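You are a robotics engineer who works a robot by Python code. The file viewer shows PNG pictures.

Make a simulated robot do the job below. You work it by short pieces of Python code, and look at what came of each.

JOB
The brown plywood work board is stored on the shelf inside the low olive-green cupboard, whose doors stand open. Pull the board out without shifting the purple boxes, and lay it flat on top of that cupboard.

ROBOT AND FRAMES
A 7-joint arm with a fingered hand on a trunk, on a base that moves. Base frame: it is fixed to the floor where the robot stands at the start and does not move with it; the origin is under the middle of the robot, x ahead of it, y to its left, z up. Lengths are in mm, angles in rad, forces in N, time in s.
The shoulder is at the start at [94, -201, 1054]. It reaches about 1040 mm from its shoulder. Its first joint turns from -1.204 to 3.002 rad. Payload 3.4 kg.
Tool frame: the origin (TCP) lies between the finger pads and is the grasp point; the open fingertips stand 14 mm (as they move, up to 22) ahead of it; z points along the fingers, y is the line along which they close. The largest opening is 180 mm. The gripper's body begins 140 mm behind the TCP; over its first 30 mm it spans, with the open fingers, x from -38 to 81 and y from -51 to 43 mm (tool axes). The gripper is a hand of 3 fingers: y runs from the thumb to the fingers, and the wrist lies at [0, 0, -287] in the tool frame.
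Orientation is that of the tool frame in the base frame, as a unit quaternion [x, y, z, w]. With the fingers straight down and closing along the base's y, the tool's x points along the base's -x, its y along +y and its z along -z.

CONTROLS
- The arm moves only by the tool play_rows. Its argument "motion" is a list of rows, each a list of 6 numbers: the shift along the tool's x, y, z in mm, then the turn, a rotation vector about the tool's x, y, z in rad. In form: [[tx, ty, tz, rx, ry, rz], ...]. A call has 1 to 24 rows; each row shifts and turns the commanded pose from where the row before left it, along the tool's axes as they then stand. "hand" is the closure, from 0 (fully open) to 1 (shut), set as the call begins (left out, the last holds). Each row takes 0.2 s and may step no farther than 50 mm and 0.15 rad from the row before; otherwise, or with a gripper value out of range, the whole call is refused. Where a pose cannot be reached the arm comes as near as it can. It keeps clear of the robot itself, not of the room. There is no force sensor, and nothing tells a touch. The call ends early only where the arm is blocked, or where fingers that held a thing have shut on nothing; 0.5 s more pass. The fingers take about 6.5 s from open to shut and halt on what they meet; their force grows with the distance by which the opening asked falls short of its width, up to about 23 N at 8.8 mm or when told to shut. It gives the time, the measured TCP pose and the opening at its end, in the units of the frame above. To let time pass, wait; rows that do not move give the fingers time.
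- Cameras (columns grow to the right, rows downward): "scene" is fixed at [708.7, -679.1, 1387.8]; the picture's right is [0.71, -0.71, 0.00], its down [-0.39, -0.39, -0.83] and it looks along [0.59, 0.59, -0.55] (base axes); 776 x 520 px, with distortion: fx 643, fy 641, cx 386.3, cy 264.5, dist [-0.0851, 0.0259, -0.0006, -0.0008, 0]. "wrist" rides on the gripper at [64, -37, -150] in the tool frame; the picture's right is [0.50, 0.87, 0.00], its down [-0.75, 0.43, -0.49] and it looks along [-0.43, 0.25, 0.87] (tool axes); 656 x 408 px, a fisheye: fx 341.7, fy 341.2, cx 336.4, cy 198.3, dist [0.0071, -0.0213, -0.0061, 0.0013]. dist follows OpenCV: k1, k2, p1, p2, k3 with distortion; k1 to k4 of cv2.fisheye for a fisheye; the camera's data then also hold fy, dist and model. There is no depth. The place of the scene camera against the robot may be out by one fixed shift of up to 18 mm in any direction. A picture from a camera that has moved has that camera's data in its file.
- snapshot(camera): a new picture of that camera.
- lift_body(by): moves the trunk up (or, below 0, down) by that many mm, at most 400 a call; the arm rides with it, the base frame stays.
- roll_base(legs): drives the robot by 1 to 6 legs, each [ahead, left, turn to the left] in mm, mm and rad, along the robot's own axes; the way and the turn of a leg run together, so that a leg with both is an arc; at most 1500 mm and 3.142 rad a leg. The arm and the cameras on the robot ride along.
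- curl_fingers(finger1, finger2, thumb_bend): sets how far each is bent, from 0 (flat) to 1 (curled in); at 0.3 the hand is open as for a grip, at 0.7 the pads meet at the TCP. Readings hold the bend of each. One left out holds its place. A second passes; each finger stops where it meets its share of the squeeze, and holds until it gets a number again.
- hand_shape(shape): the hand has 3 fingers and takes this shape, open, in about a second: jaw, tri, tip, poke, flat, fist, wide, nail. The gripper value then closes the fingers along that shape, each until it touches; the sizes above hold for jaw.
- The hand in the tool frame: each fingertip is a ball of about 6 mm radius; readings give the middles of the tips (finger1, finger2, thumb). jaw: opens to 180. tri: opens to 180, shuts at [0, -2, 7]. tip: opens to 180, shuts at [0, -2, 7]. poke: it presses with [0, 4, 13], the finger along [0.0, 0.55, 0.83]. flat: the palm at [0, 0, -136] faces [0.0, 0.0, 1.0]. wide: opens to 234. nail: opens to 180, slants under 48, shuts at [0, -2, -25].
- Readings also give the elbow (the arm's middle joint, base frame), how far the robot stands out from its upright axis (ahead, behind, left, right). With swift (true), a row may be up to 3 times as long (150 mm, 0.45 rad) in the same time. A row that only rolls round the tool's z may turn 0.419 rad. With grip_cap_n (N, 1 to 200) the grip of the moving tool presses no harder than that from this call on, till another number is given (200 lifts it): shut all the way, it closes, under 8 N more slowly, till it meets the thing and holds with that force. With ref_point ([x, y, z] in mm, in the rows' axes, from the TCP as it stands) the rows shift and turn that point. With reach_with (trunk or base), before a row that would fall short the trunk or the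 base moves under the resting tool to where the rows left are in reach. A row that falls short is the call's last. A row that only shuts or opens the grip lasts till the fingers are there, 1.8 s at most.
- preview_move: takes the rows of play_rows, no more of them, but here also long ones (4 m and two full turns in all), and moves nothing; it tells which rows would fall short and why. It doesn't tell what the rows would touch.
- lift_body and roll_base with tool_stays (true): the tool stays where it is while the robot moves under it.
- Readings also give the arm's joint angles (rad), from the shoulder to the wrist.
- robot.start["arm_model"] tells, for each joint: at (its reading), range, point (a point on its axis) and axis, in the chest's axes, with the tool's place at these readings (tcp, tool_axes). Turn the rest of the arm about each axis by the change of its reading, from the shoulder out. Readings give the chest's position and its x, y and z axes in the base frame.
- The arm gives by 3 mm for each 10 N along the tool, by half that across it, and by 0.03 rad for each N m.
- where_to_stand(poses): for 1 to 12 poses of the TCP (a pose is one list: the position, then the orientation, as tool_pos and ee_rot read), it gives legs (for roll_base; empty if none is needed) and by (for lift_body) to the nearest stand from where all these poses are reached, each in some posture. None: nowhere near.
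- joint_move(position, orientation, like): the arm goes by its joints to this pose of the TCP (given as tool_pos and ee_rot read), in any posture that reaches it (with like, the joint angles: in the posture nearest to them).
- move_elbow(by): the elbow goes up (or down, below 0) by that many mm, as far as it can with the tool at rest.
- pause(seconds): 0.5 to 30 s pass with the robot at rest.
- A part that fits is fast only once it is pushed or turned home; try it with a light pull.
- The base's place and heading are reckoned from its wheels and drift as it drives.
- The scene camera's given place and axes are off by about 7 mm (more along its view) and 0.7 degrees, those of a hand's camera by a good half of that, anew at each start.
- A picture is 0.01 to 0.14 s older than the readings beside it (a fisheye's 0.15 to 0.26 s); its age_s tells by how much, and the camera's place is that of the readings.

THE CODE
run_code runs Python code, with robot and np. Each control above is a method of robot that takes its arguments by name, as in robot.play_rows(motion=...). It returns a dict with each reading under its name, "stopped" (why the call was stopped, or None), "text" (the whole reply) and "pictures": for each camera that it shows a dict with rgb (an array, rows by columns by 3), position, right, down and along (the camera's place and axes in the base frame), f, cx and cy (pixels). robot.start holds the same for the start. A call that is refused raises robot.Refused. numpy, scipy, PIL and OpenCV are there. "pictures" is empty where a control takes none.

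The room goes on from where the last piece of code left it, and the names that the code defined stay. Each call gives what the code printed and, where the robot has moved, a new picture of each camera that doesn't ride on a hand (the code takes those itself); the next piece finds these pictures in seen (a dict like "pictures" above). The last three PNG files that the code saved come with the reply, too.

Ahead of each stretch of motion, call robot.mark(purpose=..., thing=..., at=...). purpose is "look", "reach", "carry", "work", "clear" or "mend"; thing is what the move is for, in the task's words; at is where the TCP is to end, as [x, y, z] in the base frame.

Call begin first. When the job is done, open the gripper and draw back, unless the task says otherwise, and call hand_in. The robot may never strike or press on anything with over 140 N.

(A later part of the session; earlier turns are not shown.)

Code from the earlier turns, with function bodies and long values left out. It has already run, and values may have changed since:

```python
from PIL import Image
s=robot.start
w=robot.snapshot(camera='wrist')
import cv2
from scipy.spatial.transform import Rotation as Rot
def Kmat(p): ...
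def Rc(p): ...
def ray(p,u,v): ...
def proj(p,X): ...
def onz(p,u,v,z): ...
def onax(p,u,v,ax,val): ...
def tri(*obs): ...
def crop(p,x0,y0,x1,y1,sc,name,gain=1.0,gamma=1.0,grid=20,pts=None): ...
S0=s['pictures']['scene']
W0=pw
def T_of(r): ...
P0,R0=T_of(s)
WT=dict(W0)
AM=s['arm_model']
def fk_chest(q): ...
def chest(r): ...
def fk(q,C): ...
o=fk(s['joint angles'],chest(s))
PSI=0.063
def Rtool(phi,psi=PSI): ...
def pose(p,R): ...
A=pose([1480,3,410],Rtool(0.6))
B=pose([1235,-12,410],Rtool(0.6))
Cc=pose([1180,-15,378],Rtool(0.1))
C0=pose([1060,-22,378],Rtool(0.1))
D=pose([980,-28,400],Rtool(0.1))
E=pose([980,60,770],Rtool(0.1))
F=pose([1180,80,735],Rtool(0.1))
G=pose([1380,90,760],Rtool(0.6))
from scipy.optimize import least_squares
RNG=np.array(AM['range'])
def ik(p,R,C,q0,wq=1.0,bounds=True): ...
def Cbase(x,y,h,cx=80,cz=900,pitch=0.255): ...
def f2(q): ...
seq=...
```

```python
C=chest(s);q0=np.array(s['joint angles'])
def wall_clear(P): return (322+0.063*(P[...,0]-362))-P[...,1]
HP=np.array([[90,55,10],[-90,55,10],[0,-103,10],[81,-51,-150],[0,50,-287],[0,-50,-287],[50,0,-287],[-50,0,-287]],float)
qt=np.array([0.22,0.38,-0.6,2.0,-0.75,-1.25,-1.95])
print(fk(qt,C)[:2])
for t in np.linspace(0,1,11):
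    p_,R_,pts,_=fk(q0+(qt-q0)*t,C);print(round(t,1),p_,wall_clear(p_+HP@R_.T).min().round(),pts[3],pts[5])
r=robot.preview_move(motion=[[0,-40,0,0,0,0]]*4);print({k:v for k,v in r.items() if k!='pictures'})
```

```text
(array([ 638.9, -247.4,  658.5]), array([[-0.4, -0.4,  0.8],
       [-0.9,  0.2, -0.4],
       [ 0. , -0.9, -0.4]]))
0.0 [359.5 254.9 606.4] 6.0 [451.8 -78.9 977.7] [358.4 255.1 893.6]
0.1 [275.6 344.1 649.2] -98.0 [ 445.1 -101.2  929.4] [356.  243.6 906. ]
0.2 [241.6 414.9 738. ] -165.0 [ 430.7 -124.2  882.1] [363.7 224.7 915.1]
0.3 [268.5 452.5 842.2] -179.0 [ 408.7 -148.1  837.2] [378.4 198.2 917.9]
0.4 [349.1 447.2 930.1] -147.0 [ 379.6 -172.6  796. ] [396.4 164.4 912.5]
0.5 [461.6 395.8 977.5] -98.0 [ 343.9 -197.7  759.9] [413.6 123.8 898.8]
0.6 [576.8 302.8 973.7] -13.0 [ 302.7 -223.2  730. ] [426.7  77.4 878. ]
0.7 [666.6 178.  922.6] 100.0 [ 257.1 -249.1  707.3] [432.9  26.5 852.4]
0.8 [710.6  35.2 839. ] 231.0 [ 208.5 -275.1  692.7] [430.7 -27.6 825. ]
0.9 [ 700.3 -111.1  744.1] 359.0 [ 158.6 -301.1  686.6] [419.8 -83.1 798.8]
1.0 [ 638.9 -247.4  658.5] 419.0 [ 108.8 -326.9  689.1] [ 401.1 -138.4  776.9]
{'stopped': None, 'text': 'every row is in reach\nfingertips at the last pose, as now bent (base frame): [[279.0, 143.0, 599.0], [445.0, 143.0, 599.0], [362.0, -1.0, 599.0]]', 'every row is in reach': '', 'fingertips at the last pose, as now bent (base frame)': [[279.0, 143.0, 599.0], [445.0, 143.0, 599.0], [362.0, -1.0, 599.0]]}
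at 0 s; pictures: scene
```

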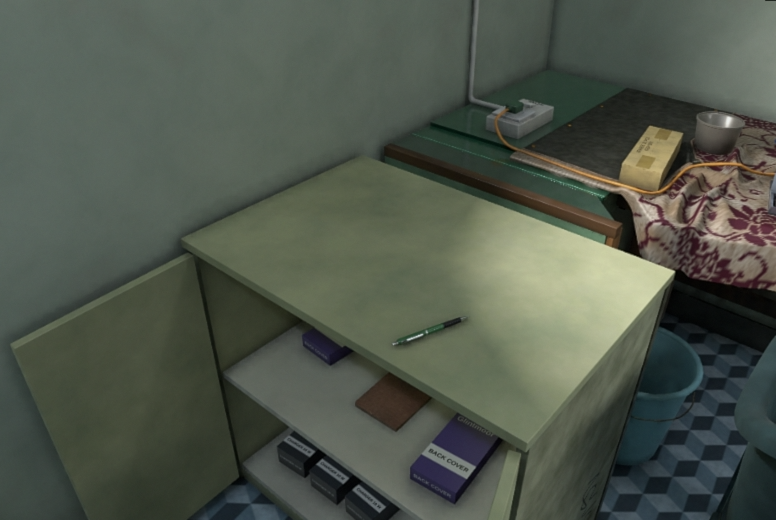

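```python
Pt=np.array([620,-170,680.]);Rt=Rtool(0.45,-0.3)
qt,e=ik(Pt,Rt,C,[0.3,0.45,-0.7,2.1,-0.8,-1.25,-1.9]);print(f2(qt),e,fk(qt,C)[2][3])
N=12
def cost(x):
    Q=np.vstack([q0,x.reshape(-1,7),qt]);o=[fk(q,C) for q in Q];res=[]
    for i in range(N):
        res+=list((o[i+1][0]-o[i][0])/100)+list(2.5*Rot.from_matrix(o[i][1].T@o[i+1][1]).as_rotvec())+list(1.0*(Q[i+1]-Q[i]))
    return np.array(res)
x0=np.array([q0+(qt-q0)*t for t in np.linspace(0,1,N+1)[1:-1]]).ravel()
r=least_squares(cost,x0,bounds=(np.tile(RNG[:,0]+.02,N-1),np.tile(RNG[:,1]-.02,N-1)),max_nfev=40)
Q=np.vstack([q0,r.x.reshape(-1,7),qt])
for q in Q:
    p_,R_,pts,_=fk(q,C);print(f2(q),p_,f2(R_[:,2]),f2(R_[:,1]),wall_clear(p_+HP@R_.T).min().round(),pts[3])
```

```text
[0.27, 0.39, -0.77, 2.1, -0.72, -1.35, -1.98] 0.00039510457085360746 [ 125.1 -326.1  689.8]
[1.63, -0.24, -1.82, 1.46, -1.74, 1.35, -2.97] [359.5 254.9 606.4] [0.0, -0.0, -1.0] [-0.0, 1.0, -0.0] 6.0 [451.8 -78.9 977.7]
[1.56, 0.04, -1.74, 1.58, -1.71, 1.18, -2.86] [386.6 227.7 610.3] [-0.12, 0.22, -0.97] [0.3, 0.94, 0.17] 13.0 [ 464.9 -183.   949.6]
[1.46, 0.29, -1.67, 1.68, -1.67, 0.99, -2.77] [412.5 199.4 615.3] [-0.16, 0.45, -0.88] [0.6, 0.76, 0.27] 34.0 [ 445.3 -281.8  916.7]
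[1.32, 0.52, -1.59, 1.76, -1.63, 0.78, -2.69] [437.2 169.9 621.4] [-0.11, 0.65, -0.75] [0.83, 0.48, 0.29] 71.0 [ 400.5 -363.9  885.5]
[1.16, 0.7, -1.51, 1.82, -1.57, 0.54, -2.62] [460.9 139.2 628.5] [0.02, 0.8, -0.6] [0.96, 0.14, 0.23] 122.0 [ 343.1 -423.6  860.8]
[0.97, 0.82, -1.42, 1.87, -1.5, 0.29, -2.53] [484.  107.2 636.5] [0.21, 0.86, -0.46] [0.98, -0.19, 0.09] 186.0 [ 285.7 -461.3  843.1]
[0.79, 0.89, -1.34, 1.91, -1.42, 0.02, -2.44] [506.7  73.4 644.8] [0.43, 0.84, -0.34] [0.87, -0.48, -0.1] 194.0 [ 235.9 -480.4  828.5]
[0.61, 0.9, -1.26, 1.94, -1.34, -0.24, -2.34] [528.9  37.3 652.7] [0.63, 0.74, -0.25] [0.67, -0.67, -0.32] 214.0 [ 195.  -484.5  812.1]
[0.46, 0.87, -1.18, 1.97, -1.24, -0.49, -2.24] [550.2  -1.1 659.8] [0.8, 0.57, -0.19] [0.4, -0.74, -0.54] 251.0 [ 161.8 -475.5  790.9]
[0.34, 0.79, -1.1, 2.01, -1.13, -0.72, -2.15] [570.  -41.5 666. ] [0.92, 0.36, -0.18] [0.12, -0.67, -0.73] 304.0 [ 135.4 -454.1  765.2]
[0.27, 0.68, -1.01, 2.05, -1.01, -0.93, -2.08] [588.3 -83.5 671.2] [0.97, 0.13, -0.22] [-0.14, -0.48, -0.87] 366.0 [ 117.6 -420.8  737.2]
[0.25, 0.54, -0.9, 2.08, -0.87, -1.14, -2.03] [ 605.  -126.5  675.7] [0.95, -0.09, -0.31] [-0.32, -0.2, -0.93] 371.0 [ 112.6 -377.   710.6]
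[0.27, 0.39, -0.77, 2.1, -0.72, -1.35, -1.98] [ 620. -170.  680.] [0.86, -0.27, -0.43] [-0.42, 0.13, -0.9] 369.0 [ 125.1 -326.1  689.8]
at 0 s; pictures: none, as the robot has not moved
```

```python
from scipy.spatial.transform import Slerp, RotationSpline
from scipy.interpolate import PchipInterpolator
def mkrows(P,R,way,step=40,rstep=0.12,ease=True,n=None):
    ps=[np.array(P,float)]+[np.array(w_[0],float) for w_ in way];Rs=[R]+[w_[1] for w_ in way]
    d=[max(np.linalg.norm(ps[i+1]-ps[i])/step,Rot.from_matrix(Rs[i].T@Rs[i+1]).magnitude()/rstep,1e-3) for i in range(len(way))]
    S=np.r_[0,np.cumsum(d)]
    if n is None: n=int(np.ceil(S[-1]))+(2 if ease else 0)
    wts=np.ones(n)
    if ease and n>=5: wts[[0,-1]]=0.35;wts[[1,-2]]=0.75
    elif ease and n>=3: wts[[0,-1]]=0.6
    ts=np.clip(np.cumsum(wts)/wts.sum()*S[-1],0,S[-1])
    pi=PchipInterpolator(S,np.array(ps));sl=Slerp(S,Rot.from_matrix(np.array(Rs)))
    rows=[];p0,R0_=ps[0],R
    for t in ts:
        p1=pi(t);R1=sl(t).as_matrix()
        rows.append([float(v) for v in np.r_[R0_.T@(p1-p0),Rot.from_matrix(R0_.T@R1).as_rotvec()]]);p0,R0_=p1,R1
    return rows
def show(r):
    for k in ('stopped','clock','tool_pos','ee_rot','opening','bend','fingertips','joint angles','elbow','robot x, y, heading','trunk travel left (down, up)','stands out','chest position'):
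        if k in r: print(k,r[k])
way=[]
for i,dy in zip(range(1,6),(-25,-45,-55,-60,-60)):
    p_,R_,_,_=fk(Q[i],C);way.append((p_+[0.3*-dy,dy,0],R_))
rows=mkrows(P0,R0,way);print(len(rows));print(robot.preview_move(motion=rows)['text'])
robot.mark(purpose='reach',thing='brown plywood work board',at=[float(v) for v in Pt])
r=robot.play_rows(motion=rows);show(r);last=r;print(way[-1][0],r['pictures'].keys())
```

```text
19
every row is in reach
fingertips at the last pose, as now bent (base frame): [[550.0, 82.0, 713.0], [548.0, 4.0, 567.0], [409.0, 72.0, 626.0]]
stopped None
clock 4.5
tool_pos [501.9, 45.3, 636.6]
ee_rot [0.646, 0.56, 0.427, -0.296]
opening 180.1
bend [0.3, 0.3, 0.3]
fingertips [[82.8, 48.2, 6.8], [-83.5, 48.4, 6.4], [-0.1, -95.6, 6.8]]
joint angles [0.869, 0.932, -1.309, 1.866, -1.225, 0.354, -2.861]
elbow [249.2, -489.9, 853.0]
robot x, y, heading [-2.5, 0.7, -0.003]
trunk travel left (down, up) [-164.0, 378.0]
stands out [561.0, 258.0, 243.0, 574.0]
chest position [78.8, -5.0, 1057.3]
[502.   47.2 636.5] dict_keys([])
at 4 s; pictures: scene
```

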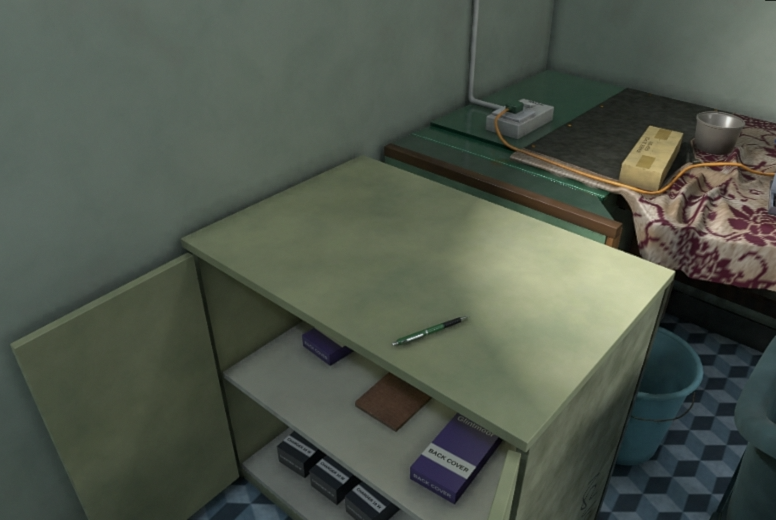

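```python
C=chest(last);q1=np.array(last['joint angles'])
cl=[]
for t in np.linspace(0,1,8):
    p_,R_,pts,_=fk(q1+(qt-q1)*t,C);cl.append(wall_clear(p_+HP@R_.T).min());print(round(t,1),p_,cl[-1].round(),pts[3])
if min(cl)>150:
    r=robot.joint_move(position=pose(Pt,Rt)[:3],orientation=pose(Pt,Rt)[3:],like=[float(v) for v in qt]);show(r);last=r
    W1=robot.snapshot(camera='wrist')['pictures']['wrist'];crop(W1,0,0,656,408,2,'w.png',1.2,0.85,grid=50)
```

```text
0.0 [499.1  45.1 638.5] 249.0 [ 247.9 -495.2  848.8]
0.1 [543.8  78.7 696.6] 195.0 [ 243.  -475.   819.5]
0.3 [588.6  81.  746.7] 180.0 [ 233.3 -453.3  791.2]
0.4 [628.8  55.1 779.2] 206.0 [ 219.1 -430.4  764.6]
0.6 [658.4   7.6 787.8] 266.0 [ 200.7 -406.4  740.4]
0.7 [670.4 -52.7 770.9] 335.0 [ 178.6 -381.4  719.2]
0.9 [ 658.8 -116.   732. ] 371.0 [ 153.3 -355.6  701.6]
1.0 [ 620.4 -173.1  679. ] 373.0 [ 125.4 -329.2  687.9]
stopped None
clock 8.1
tool_pos [619.3, -170.5, 680.4]
ee_rot [-0.502, 0.683, -0.426, 0.316]
opening 180.1
bend [0.3, 0.3, 0.3]
fingertips [[82.8, 48.2, 6.8], [-83.5, 48.4, 6.4], [-0.1, -95.6, 6.8]]
joint angles [0.276, 0.391, -0.78, 2.105, -0.724, -1.36, -1.976]
elbow [125.2, -327.0, 688.7]
robot x, y, heading [-2.5, 0.7, -0.003]
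trunk travel left (down, up) [-164.0, 378.0]
stands out [676.0, 259.0, 243.0, 408.0]
chest position [77.9, -3.0, 1057.7]
at 8 s; pictures: scene, w.png
```

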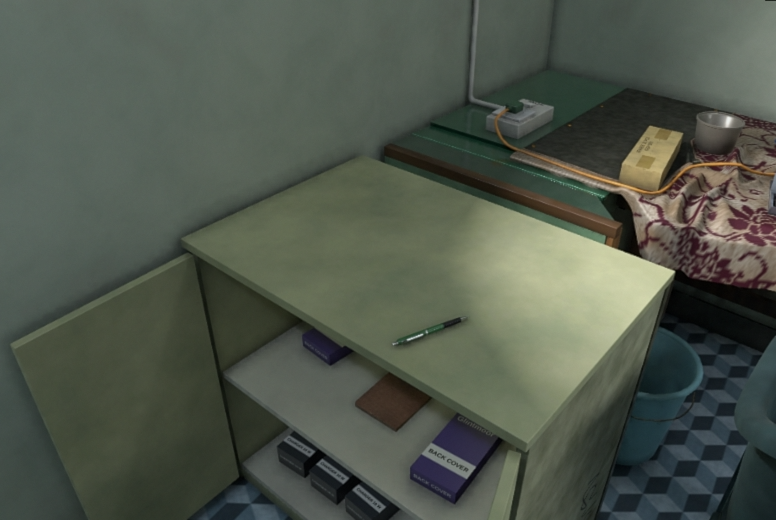

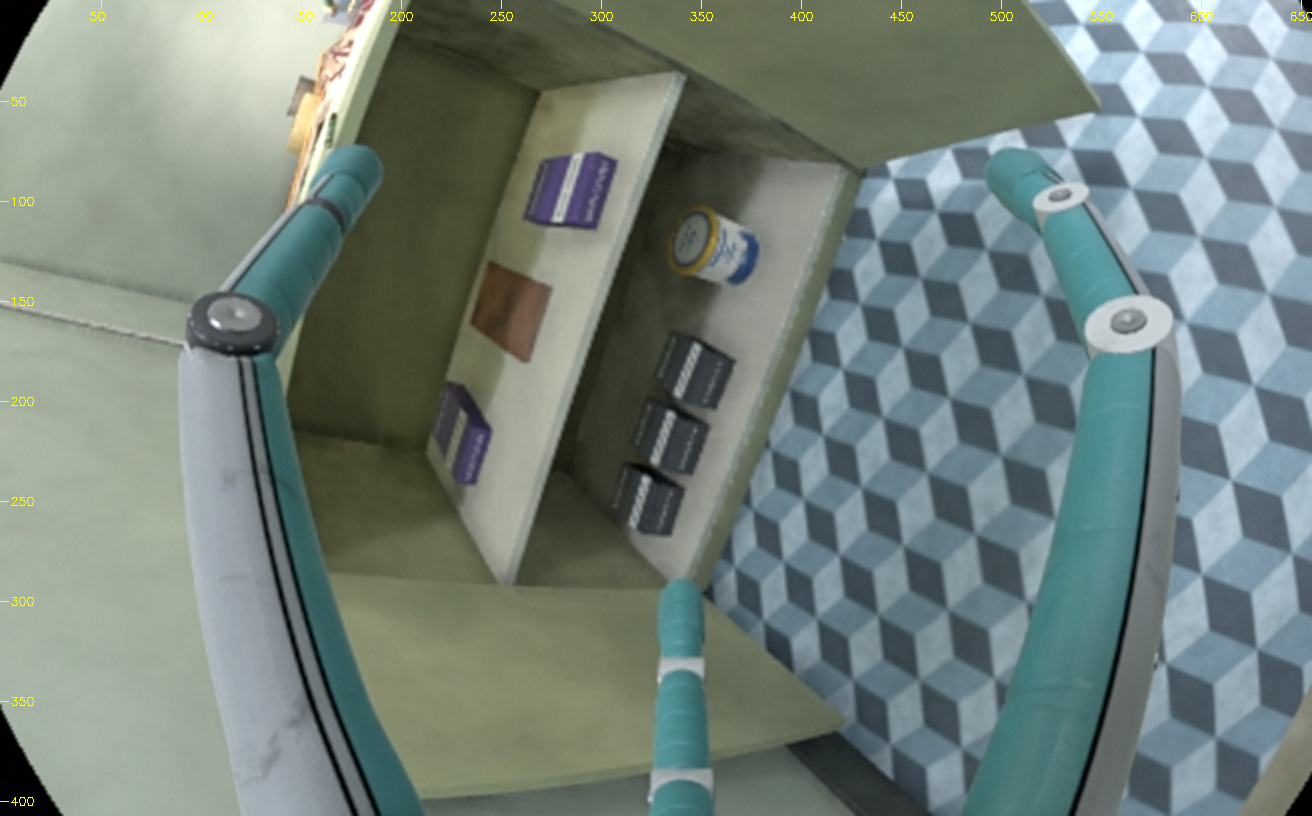

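```python
robot.mark(purpose='reach',thing='brown plywood work board',at=[620,-170,540])
r=robot.lift_body(by=-140);show(r);last=r;print(r['chest axes'])
W2=robot.snapshot(camera='wrist')['pictures']['wrist'];crop(W2,0,0,656,408,2,'w.png',1.2,0.85,grid=50)
crop(W1,190,20,370,310,4,'a.png',1.3,0.85,grid=20)
```

```text
stopped None
clock 10.4
tool_pos [619.4, -170.1, 542.0]
ee_rot [-0.502, 0.681, -0.429, 0.316]
opening 180.1
bend [0.3, 0.3, 0.3]
fingertips [[82.8, 48.2, 6.8], [-83.5, 48.4, 6.4], [-0.1, -95.6, 6.8]]
joint angles [0.372, 0.403, -0.796, 2.26, -0.874, -1.377, -1.991]
elbow [134.1, -329.8, 550.1]
robot x, y, heading [-2.4, 0.7, -0.003]
trunk travel left (down, up) [-24.0, 518.0]
stands out [676.0, 258.0, 243.0, 412.0]
chest position [157.2, -2.0, 917.9]
[[0.8577, 0.0016, -0.5141], [0.0, 1.0, 0.0032], [0.5141, -0.0027, 0.8577]]
at 10 s; pictures: scene, w.png, a.png
```

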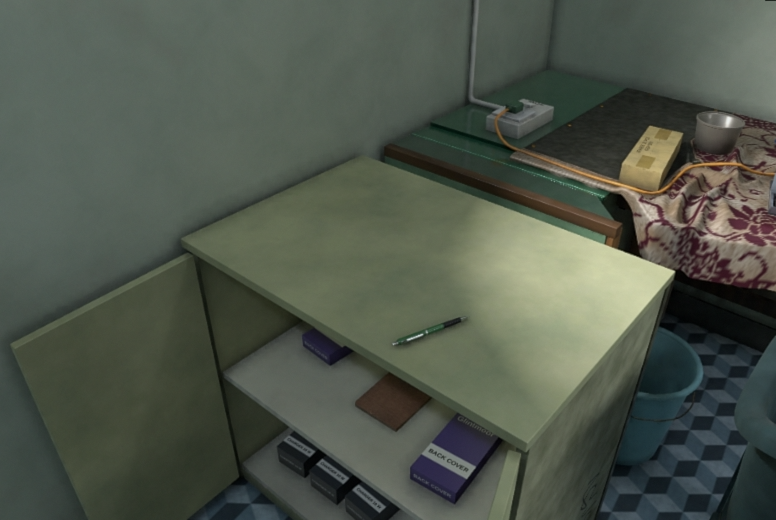

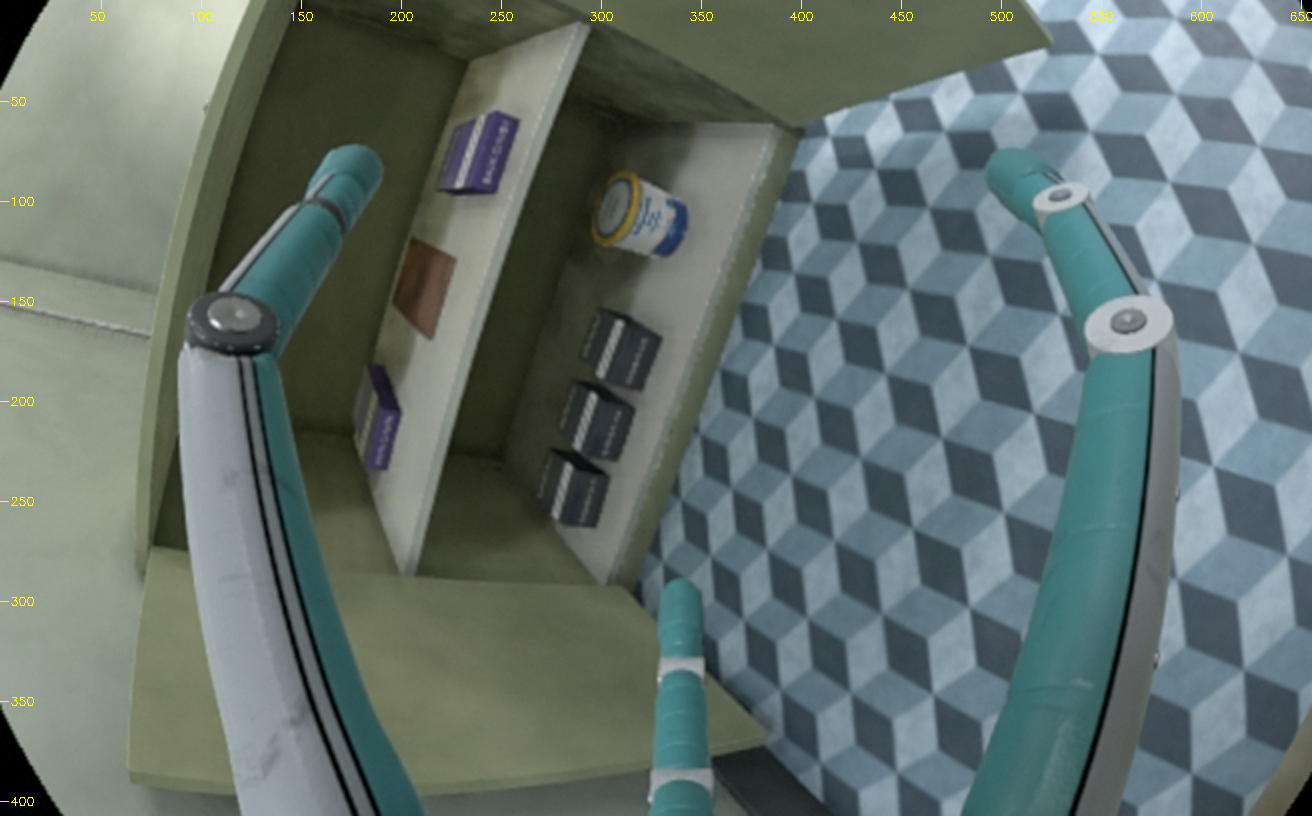

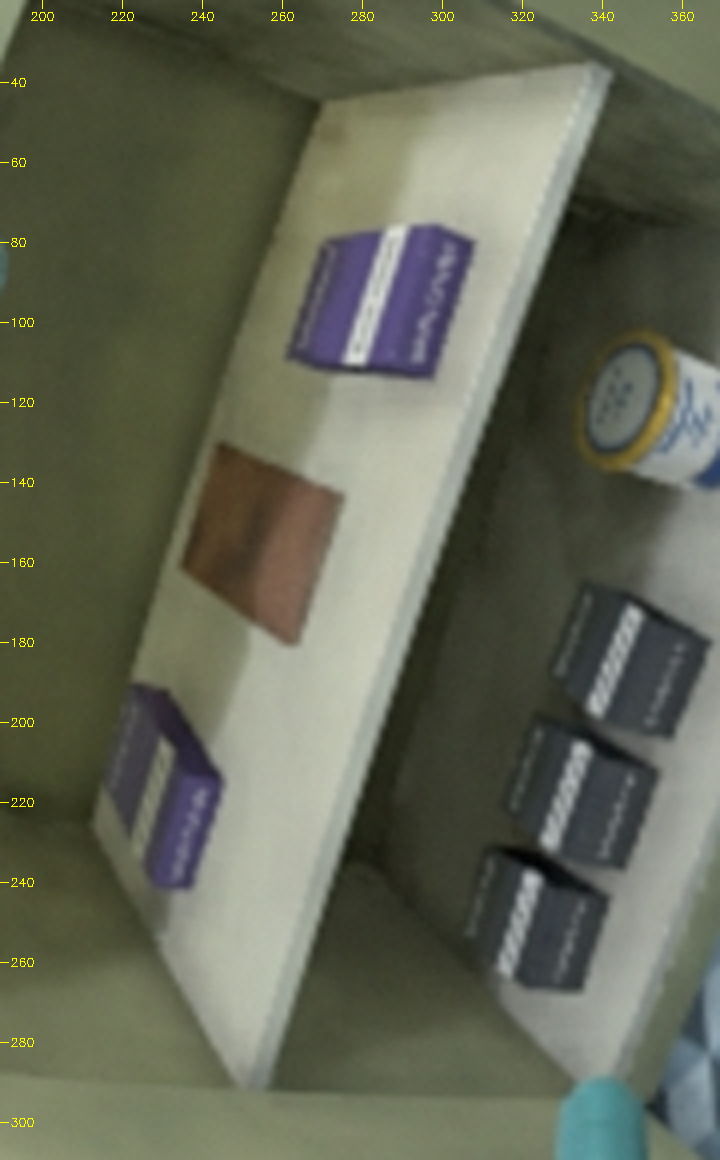

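```python
print('FRb',tri((W1,275.5,143),(W2,227.5,128.5),(W0,77.5,360)))
print('FLb',tri((W1,263.7,180.7),(W2,216,168.8),(W0,108.5,376.7)))
print('BRt',tri((W1,244,129.8),(W2,206,118),(W0,89,394.5)))
print('BLt',tri((W1,234,161),(W2,195.5,150),(W0,114,408)))
for z in(360,368,376):
    print(z,[onz(W1,*q,z) for q in[(275.5,143),(263.7,180.7)]],[onz(W1,*q,z+9) for q in[(244,129.8),(234,161)]],[onz(W1,*q,z) for q in[(337,35),(250.5,290)]])
def base_T(r): 
    x,y,h=r['robot x, y, heading'];return np.array([x,y,0.]),Rot.from_euler('z',h).as_matrix()
def longrows(P,R,way):
    rows=[]
    for p1,R1 in way:
        p1=np.array(p1,float);rows.append([float(v) for v in np.r_[R.T@(p1-P),Rot.from_matrix(R.T@R1).as_rotvec()]]);P,R=p1,R1
    return rows
seq=[('pre',[1300,-10,480],0.5),('A',[1480,3,395],0.55),('B',[1235,-12,395],0.55),('C0',[1060,-22,385],0.15),('C',[1180,-15,375],0.15),('D',[990,-28,400],0.15)]
Pn,Rn=T_of(last);bp,bR=base_T(last)
for st in [(500,-20,0.06),(540,-20,0.06),(450,-40,0.25),(490,-40,0.25),(450,-70,0.36),(480,-70,0.36),(510,-70,0.36)]:
    sR=Rot.from_euler('z',st[2]).as_matrix();sp=np.array([st[0],st[1],0])
    way=[(bp+bR@sR.T@(np.array(p_)-sp),bR@sR.T@Rtool(ph)) for n,p_,ph in seq]
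    print(st,robot.preview_move(motion=longrows(Pn,Rn,way))['text'].split('\nfingertips')[0])
    q=last['joint angles'];Cn=chest(last)
    for (n,_,_),(p_,R_) in zip(seq,way):
        q,e=ik(p_,R_,Cn,q)
        if n in 'ACD': print('   ',n,f2(q),round(e,1))
```

```text
FRb (array([1380. ,  -74.5,  368.6]), [2.650136738419992, 11.362658906549154, 9.540318976786748])
FLb (array([1374.4,   40.6,  366.7]), [2.372739963006131, 10.687351110797808, 8.815437011067006])
BRt (array([1665.7,  -50.9,  374.4]), [2.8823807626563314, 10.288455065398603, 8.010420266436727])
BLt (array([1635.8,   62.1,  382.7]), [2.3041695294190316, 9.91973010871745, 7.703567675636522])
360 [array([1393.7,  -74.2,  360. ]), array([1383.8,   42.1,  360. ])] [array([1673.2,  -51.1,  369. ]), array([1668.4,   69.6,  369. ])] [array([1283. , -411.8,  360. ]), array([1242.5,  333.2,  360. ])]
368 [array([1376.4,  -76.5,  368. ]), array([1366.7,   37.6,  368. ])] [array([1650.1,  -53.9,  377. ]), array([1645.3,   64.4,  377. ])] [array([1267.8, -407.7,  368. ]), array([1228.1,  323.1,  368. ])]
376 [array([1359.1,  -78.9,  376. ]), array([1349.6,   33. ,  376. ])] [array([1627. ,  -56.8,  385. ]), array([1622.3,   59.2,  385. ])] [array([1252.6, -403.6,  376. ]), array([1213.7,  313. ,  376. ])]
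(500, -20, 0.06) every row is in reach
    A [1.15, 0.02, -0.81, 0.85, -0.49, -0.61, -1.95] 0.0
    C [0.59, 0.37, -1.06, 1.41, -1.46, -0.97, -1.13] 0.0
    D [0.31, 0.5, -1.2, 1.67, -1.61, -1.23, -1.16] 0.0
(540, -20, 0.06) would fall short: row 6 (row 6: the arm would meet the robot's body; short by 47.0 mm and 0.0 rad; another posture of the arm reaches the last pose; with reach_with the robot looks for a place from which the rows are in reach)
    A [1.04, 0.07, -0.8, 1.06, -0.5, -0.71, -1.99] 0.0
    C [0.51, 0.39, -1.06, 1.46, -1.5, -1.01, -1.13] 0.0
    D [0.24, 0.5, -1.22, 1.67, -1.67, -1.27, -1.14] 0.0
(450, -40, 0.25) every row is in reach
    A [1.19, 0.17, -0.72, 0.8, -0.44, -0.57, -1.91] 0.0
    C [0.57, 0.44, -0.93, 1.4, -1.38, -1.0, -1.09] 0.0
    D [0.29, 0.53, -1.07, 1.69, -1.52, -1.28, -1.14] 0.0
(490, -40, 0.25) would fall short: row 6 (row 6: the arm would meet the robot's body; short by 12.0 mm and 0.0 rad; another posture of the arm reaches the last pose; with reach_with the robot looks for a place from which the rows are in reach)
    A [1.07, 0.22, -0.7, 1.02, -0.45, -0.68, -1.95] 0.0
    C [0.5, 0.45, -0.93, 1.46, -1.42, -1.04, -1.1] 0.0
    D [0.22, 0.51, -1.08, 1.69, -1.59, -1.32, -1.13] 0.0
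(450, -70, 0.36) every row is in reach
    A [1.13, 0.26, -0.67, 0.88, -0.43, -0.63, -1.89] 0.0
    C [0.53, 0.46, -0.88, 1.42, -1.35, -1.06, -1.09] 0.0
    D [0.25, 0.5, -1.02, 1.69, -1.51, -1.35, -1.14] 0.0
(480, -70, 0.36) every row is in reach
    A [1.05, 0.29, -0.66, 1.04, -0.44, -0.7, -1.9] 0.0
    C [0.48, 0.46, -0.88, 1.47, -1.38, -1.1, -1.1] 0.0
    D [0.21, 0.49, -1.04, 1.69, -1.55, -1.38, -1.13] 0.0
(510, -70, 0.36) would fall short: row 6 (row 6: the arm would meet the robot's body; short by 24.0 mm and 0.0 rad; another posture of the arm reaches the last pose; with reach_with the robot looks for a place from which the rows are in reach)
    A [0.98, 0.31, -0.65, 1.17, -0.45, -0.77, -1.9] 0.0
    C [0.43, 0.46, -0.9, 1.5, -1.41, -1.14, -1.1] 0.0
    D [0.17, 0.47, -1.06, 1.68, -1.6, -1.41, -1.12] 0.0
at 10 s; pictures: scene
```

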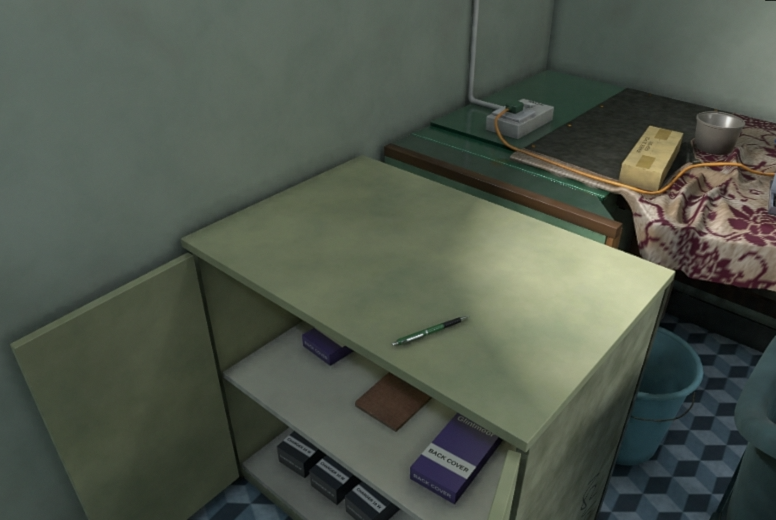

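```python
robot.mark(purpose='reach',thing='brown plywood work board',at=[1130,-11,542])
r=robot.roll_base(legs=[[474,-157,0.363]]);show(r);last=r
def snapw(name='w.png'):
    W=robot.snapshot(camera='wrist')['pictures']['wrist'];crop(W,0,0,656,408,2,name,1.2,0.85,grid=50);return W
W3=snapw();r3=r
```

```text
stopped None
clock 13.4
tool_pos [1126.7, -7.5, 539.9]
ee_rot [0.615, -0.582, 0.366, -0.386]
opening 180.1
bend [0.3, 0.3, 0.3]
fingertips [[82.8, 48.2, 6.8], [-83.5, 48.4, 6.4], [-0.1, -95.6, 6.8]]
joint angles [0.37, 0.401, -0.796, 2.258, -0.876, -1.377, -1.99]
elbow [725.5, -328.0, 548.5]
robot x, y, heading [488.1, -61.7, 0.349]
trunk travel left (down, up) [-24.0, 518.0]
stands out [676.0, 276.0, 259.0, 412.0]
chest position [634.8, -11.3, 915.7]
at 13 s; pictures: scene, w.png
```

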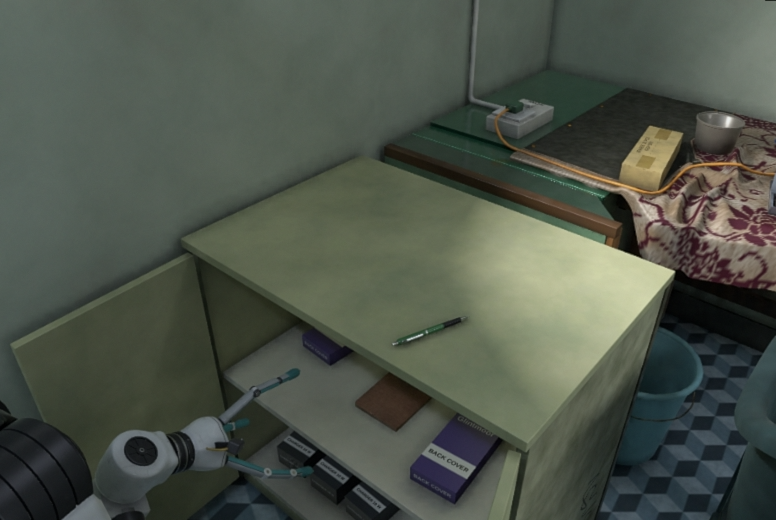

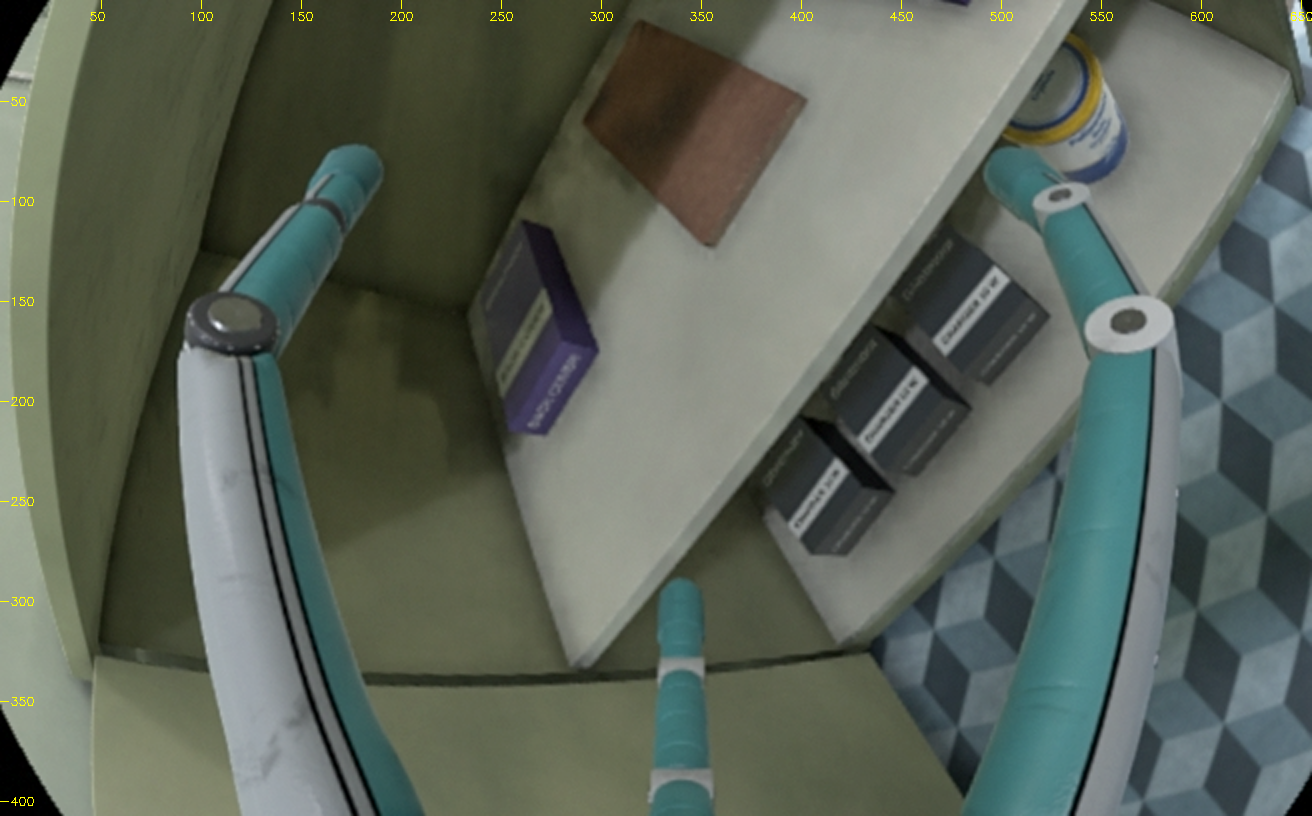

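```python
S3=seen['scene']
def tips(r):
    P,R=T_of(r);return P+np.array(r['fingertips'])@R.T
print(tips(r3),proj(S3,tips(r3)))
crop(S3,160,350,340,500,7,'a.png',1.5,0.8,grid=10,pts=proj(S3,tips(r3)))
crop(W3,280,0,420,135,8,'b.png',1.4,0.8,grid=10)
crop(W3,220,95,540,345,4,'c.png',1.4,0.8,grid=20)
```

```text
[[1116.4  -91.   493.6]
 [1106.9   75.   493.4]
 [1174.2   -4.7  623.1]] [[310.4 473. ]
 [248.7 423.9]
 [298.9 376. ]]
at 13 s; pictures: a.png, b.png, c.png
```

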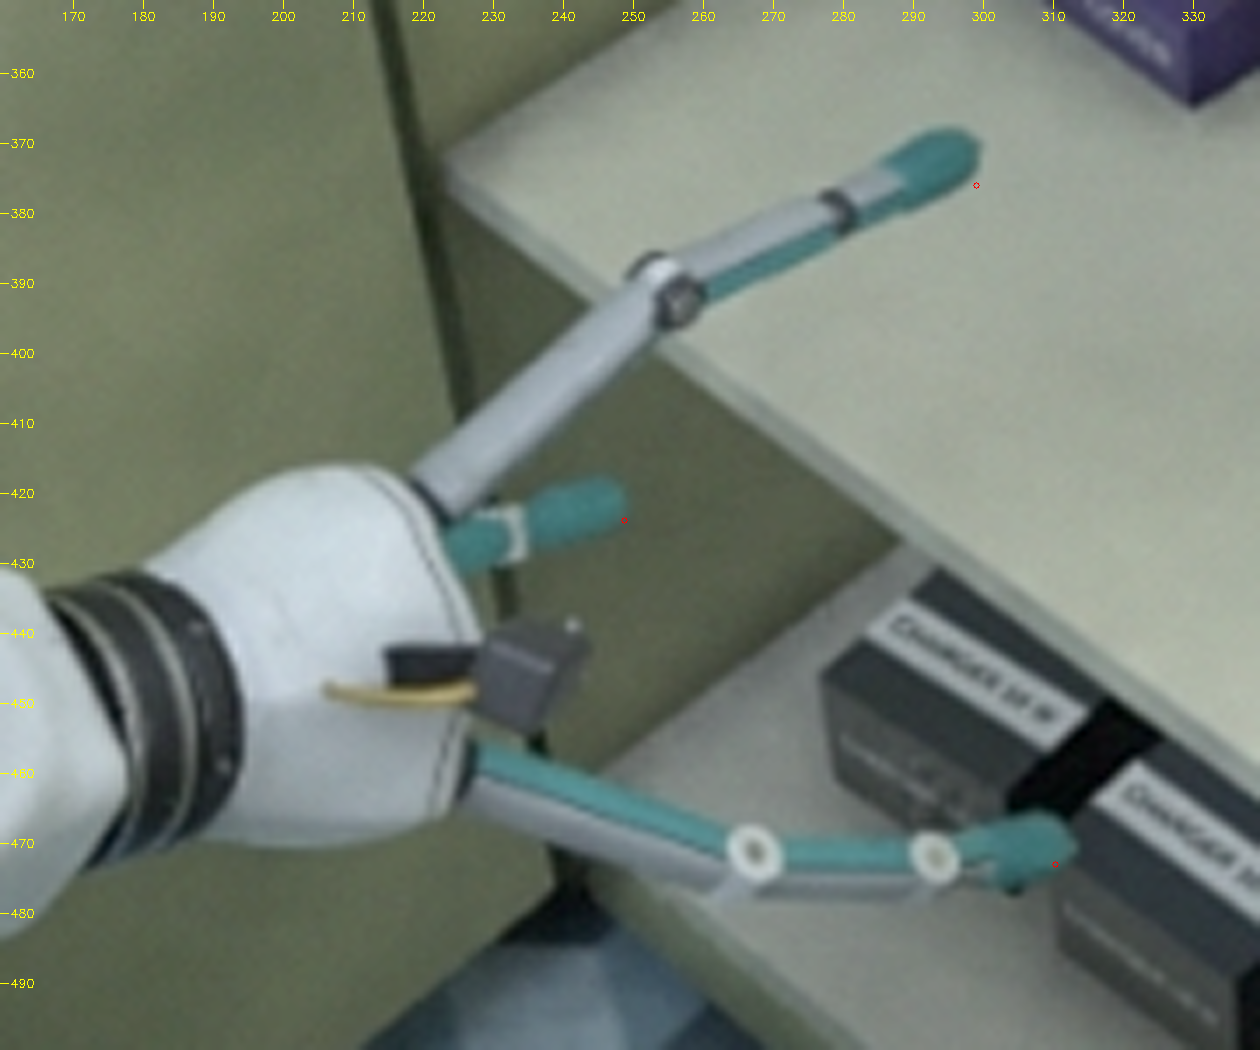

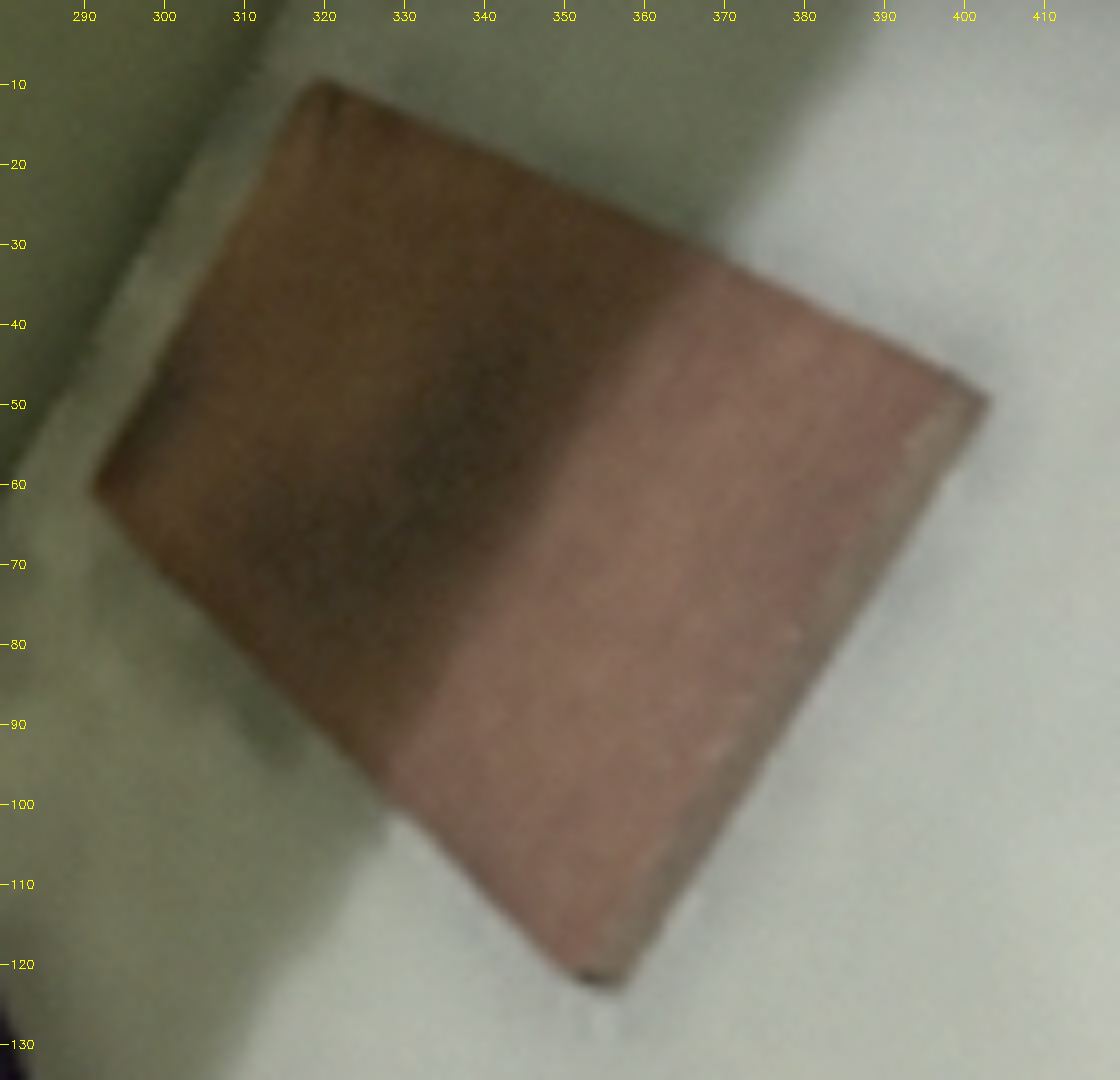

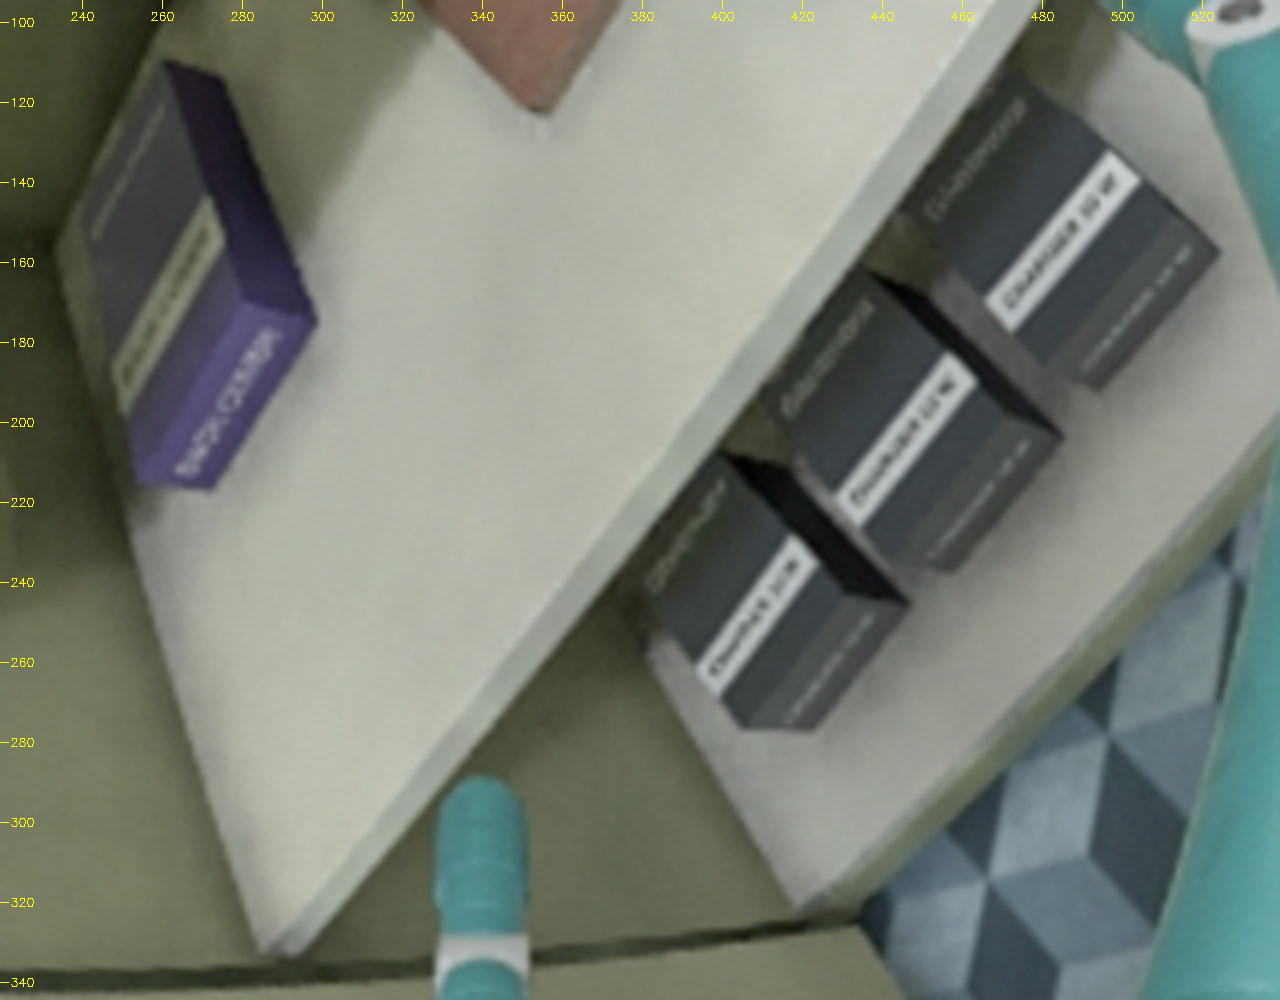

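```python
def mosaic(items,name,h=14,sc=10,cols=5,gain=1.4):
    tiles=[]
    for p,u,v in items:
        M=np.array([[1/sc,0,u-h+0.5/sc],[0,1/sc,v-h+0.5/sc]])
        a=cv2.warpAffine(p['rgb'],M,(2*h*sc,2*h*sc),flags=cv2.INTER_CUBIC|cv2.WARP_INVERSE_MAP).astype(float)
        lo,hi=np.percentile(a,1),np.percentile(a,99);a=np.ascontiguousarray(np.clip((a-lo*.7)/(hi*1.1-lo*.7)*255,0,255).astype(np.uint8))
        c=h*sc;cv2.drawMarker(a,(c,c),(255,0,0),cv2.MARKER_CROSS,12,1)
        cv2.putText(a,'%.1f,%.1f'%(u,v),(4,14),0,0.45,(255,255,0),1);a[0]=255;a[:,0]=255
        tiles.append(a)
    while len(tiles)%cols: tiles.append(np.zeros_like(tiles[0]))
    Image.fromarray(np.vstack([np.hstack(tiles[i:i+cols]) for i in range(0,len(tiles),cols)])).save(name)
mosaic([(S0,181.5,238.5),(S0,527,443),(S0,675,271.5),(S0,362,155.5),(S0,223,371.5),(S0,330,364.5),(S0,302,345),(S0,454,503),(S0,409.5,478),(S0,304,477),(S0,336.5,504),(S0,395.6,431.3),(S0,354.7,405),(W0,177,86),(W0,506,87),(W0,340,300)],'a.png',cols=4)
mosaic([(W2,227.5,128.5),(W2,216,168.8),(W2,206,118),(W2,195.5,150),(W2,259.5,58),(W2,248,96),(W2,200.5,206),(W2,193,234),(W2,289,11),(W2,201.5,285),(W2,305,239),(W2,317,205),(W2,331,169.5),(W2,69,286),(W3,38,338),(W3,285,331)],'b.png',cols=4)
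```

```text
at 13 s; pictures: a.png, b.png
```

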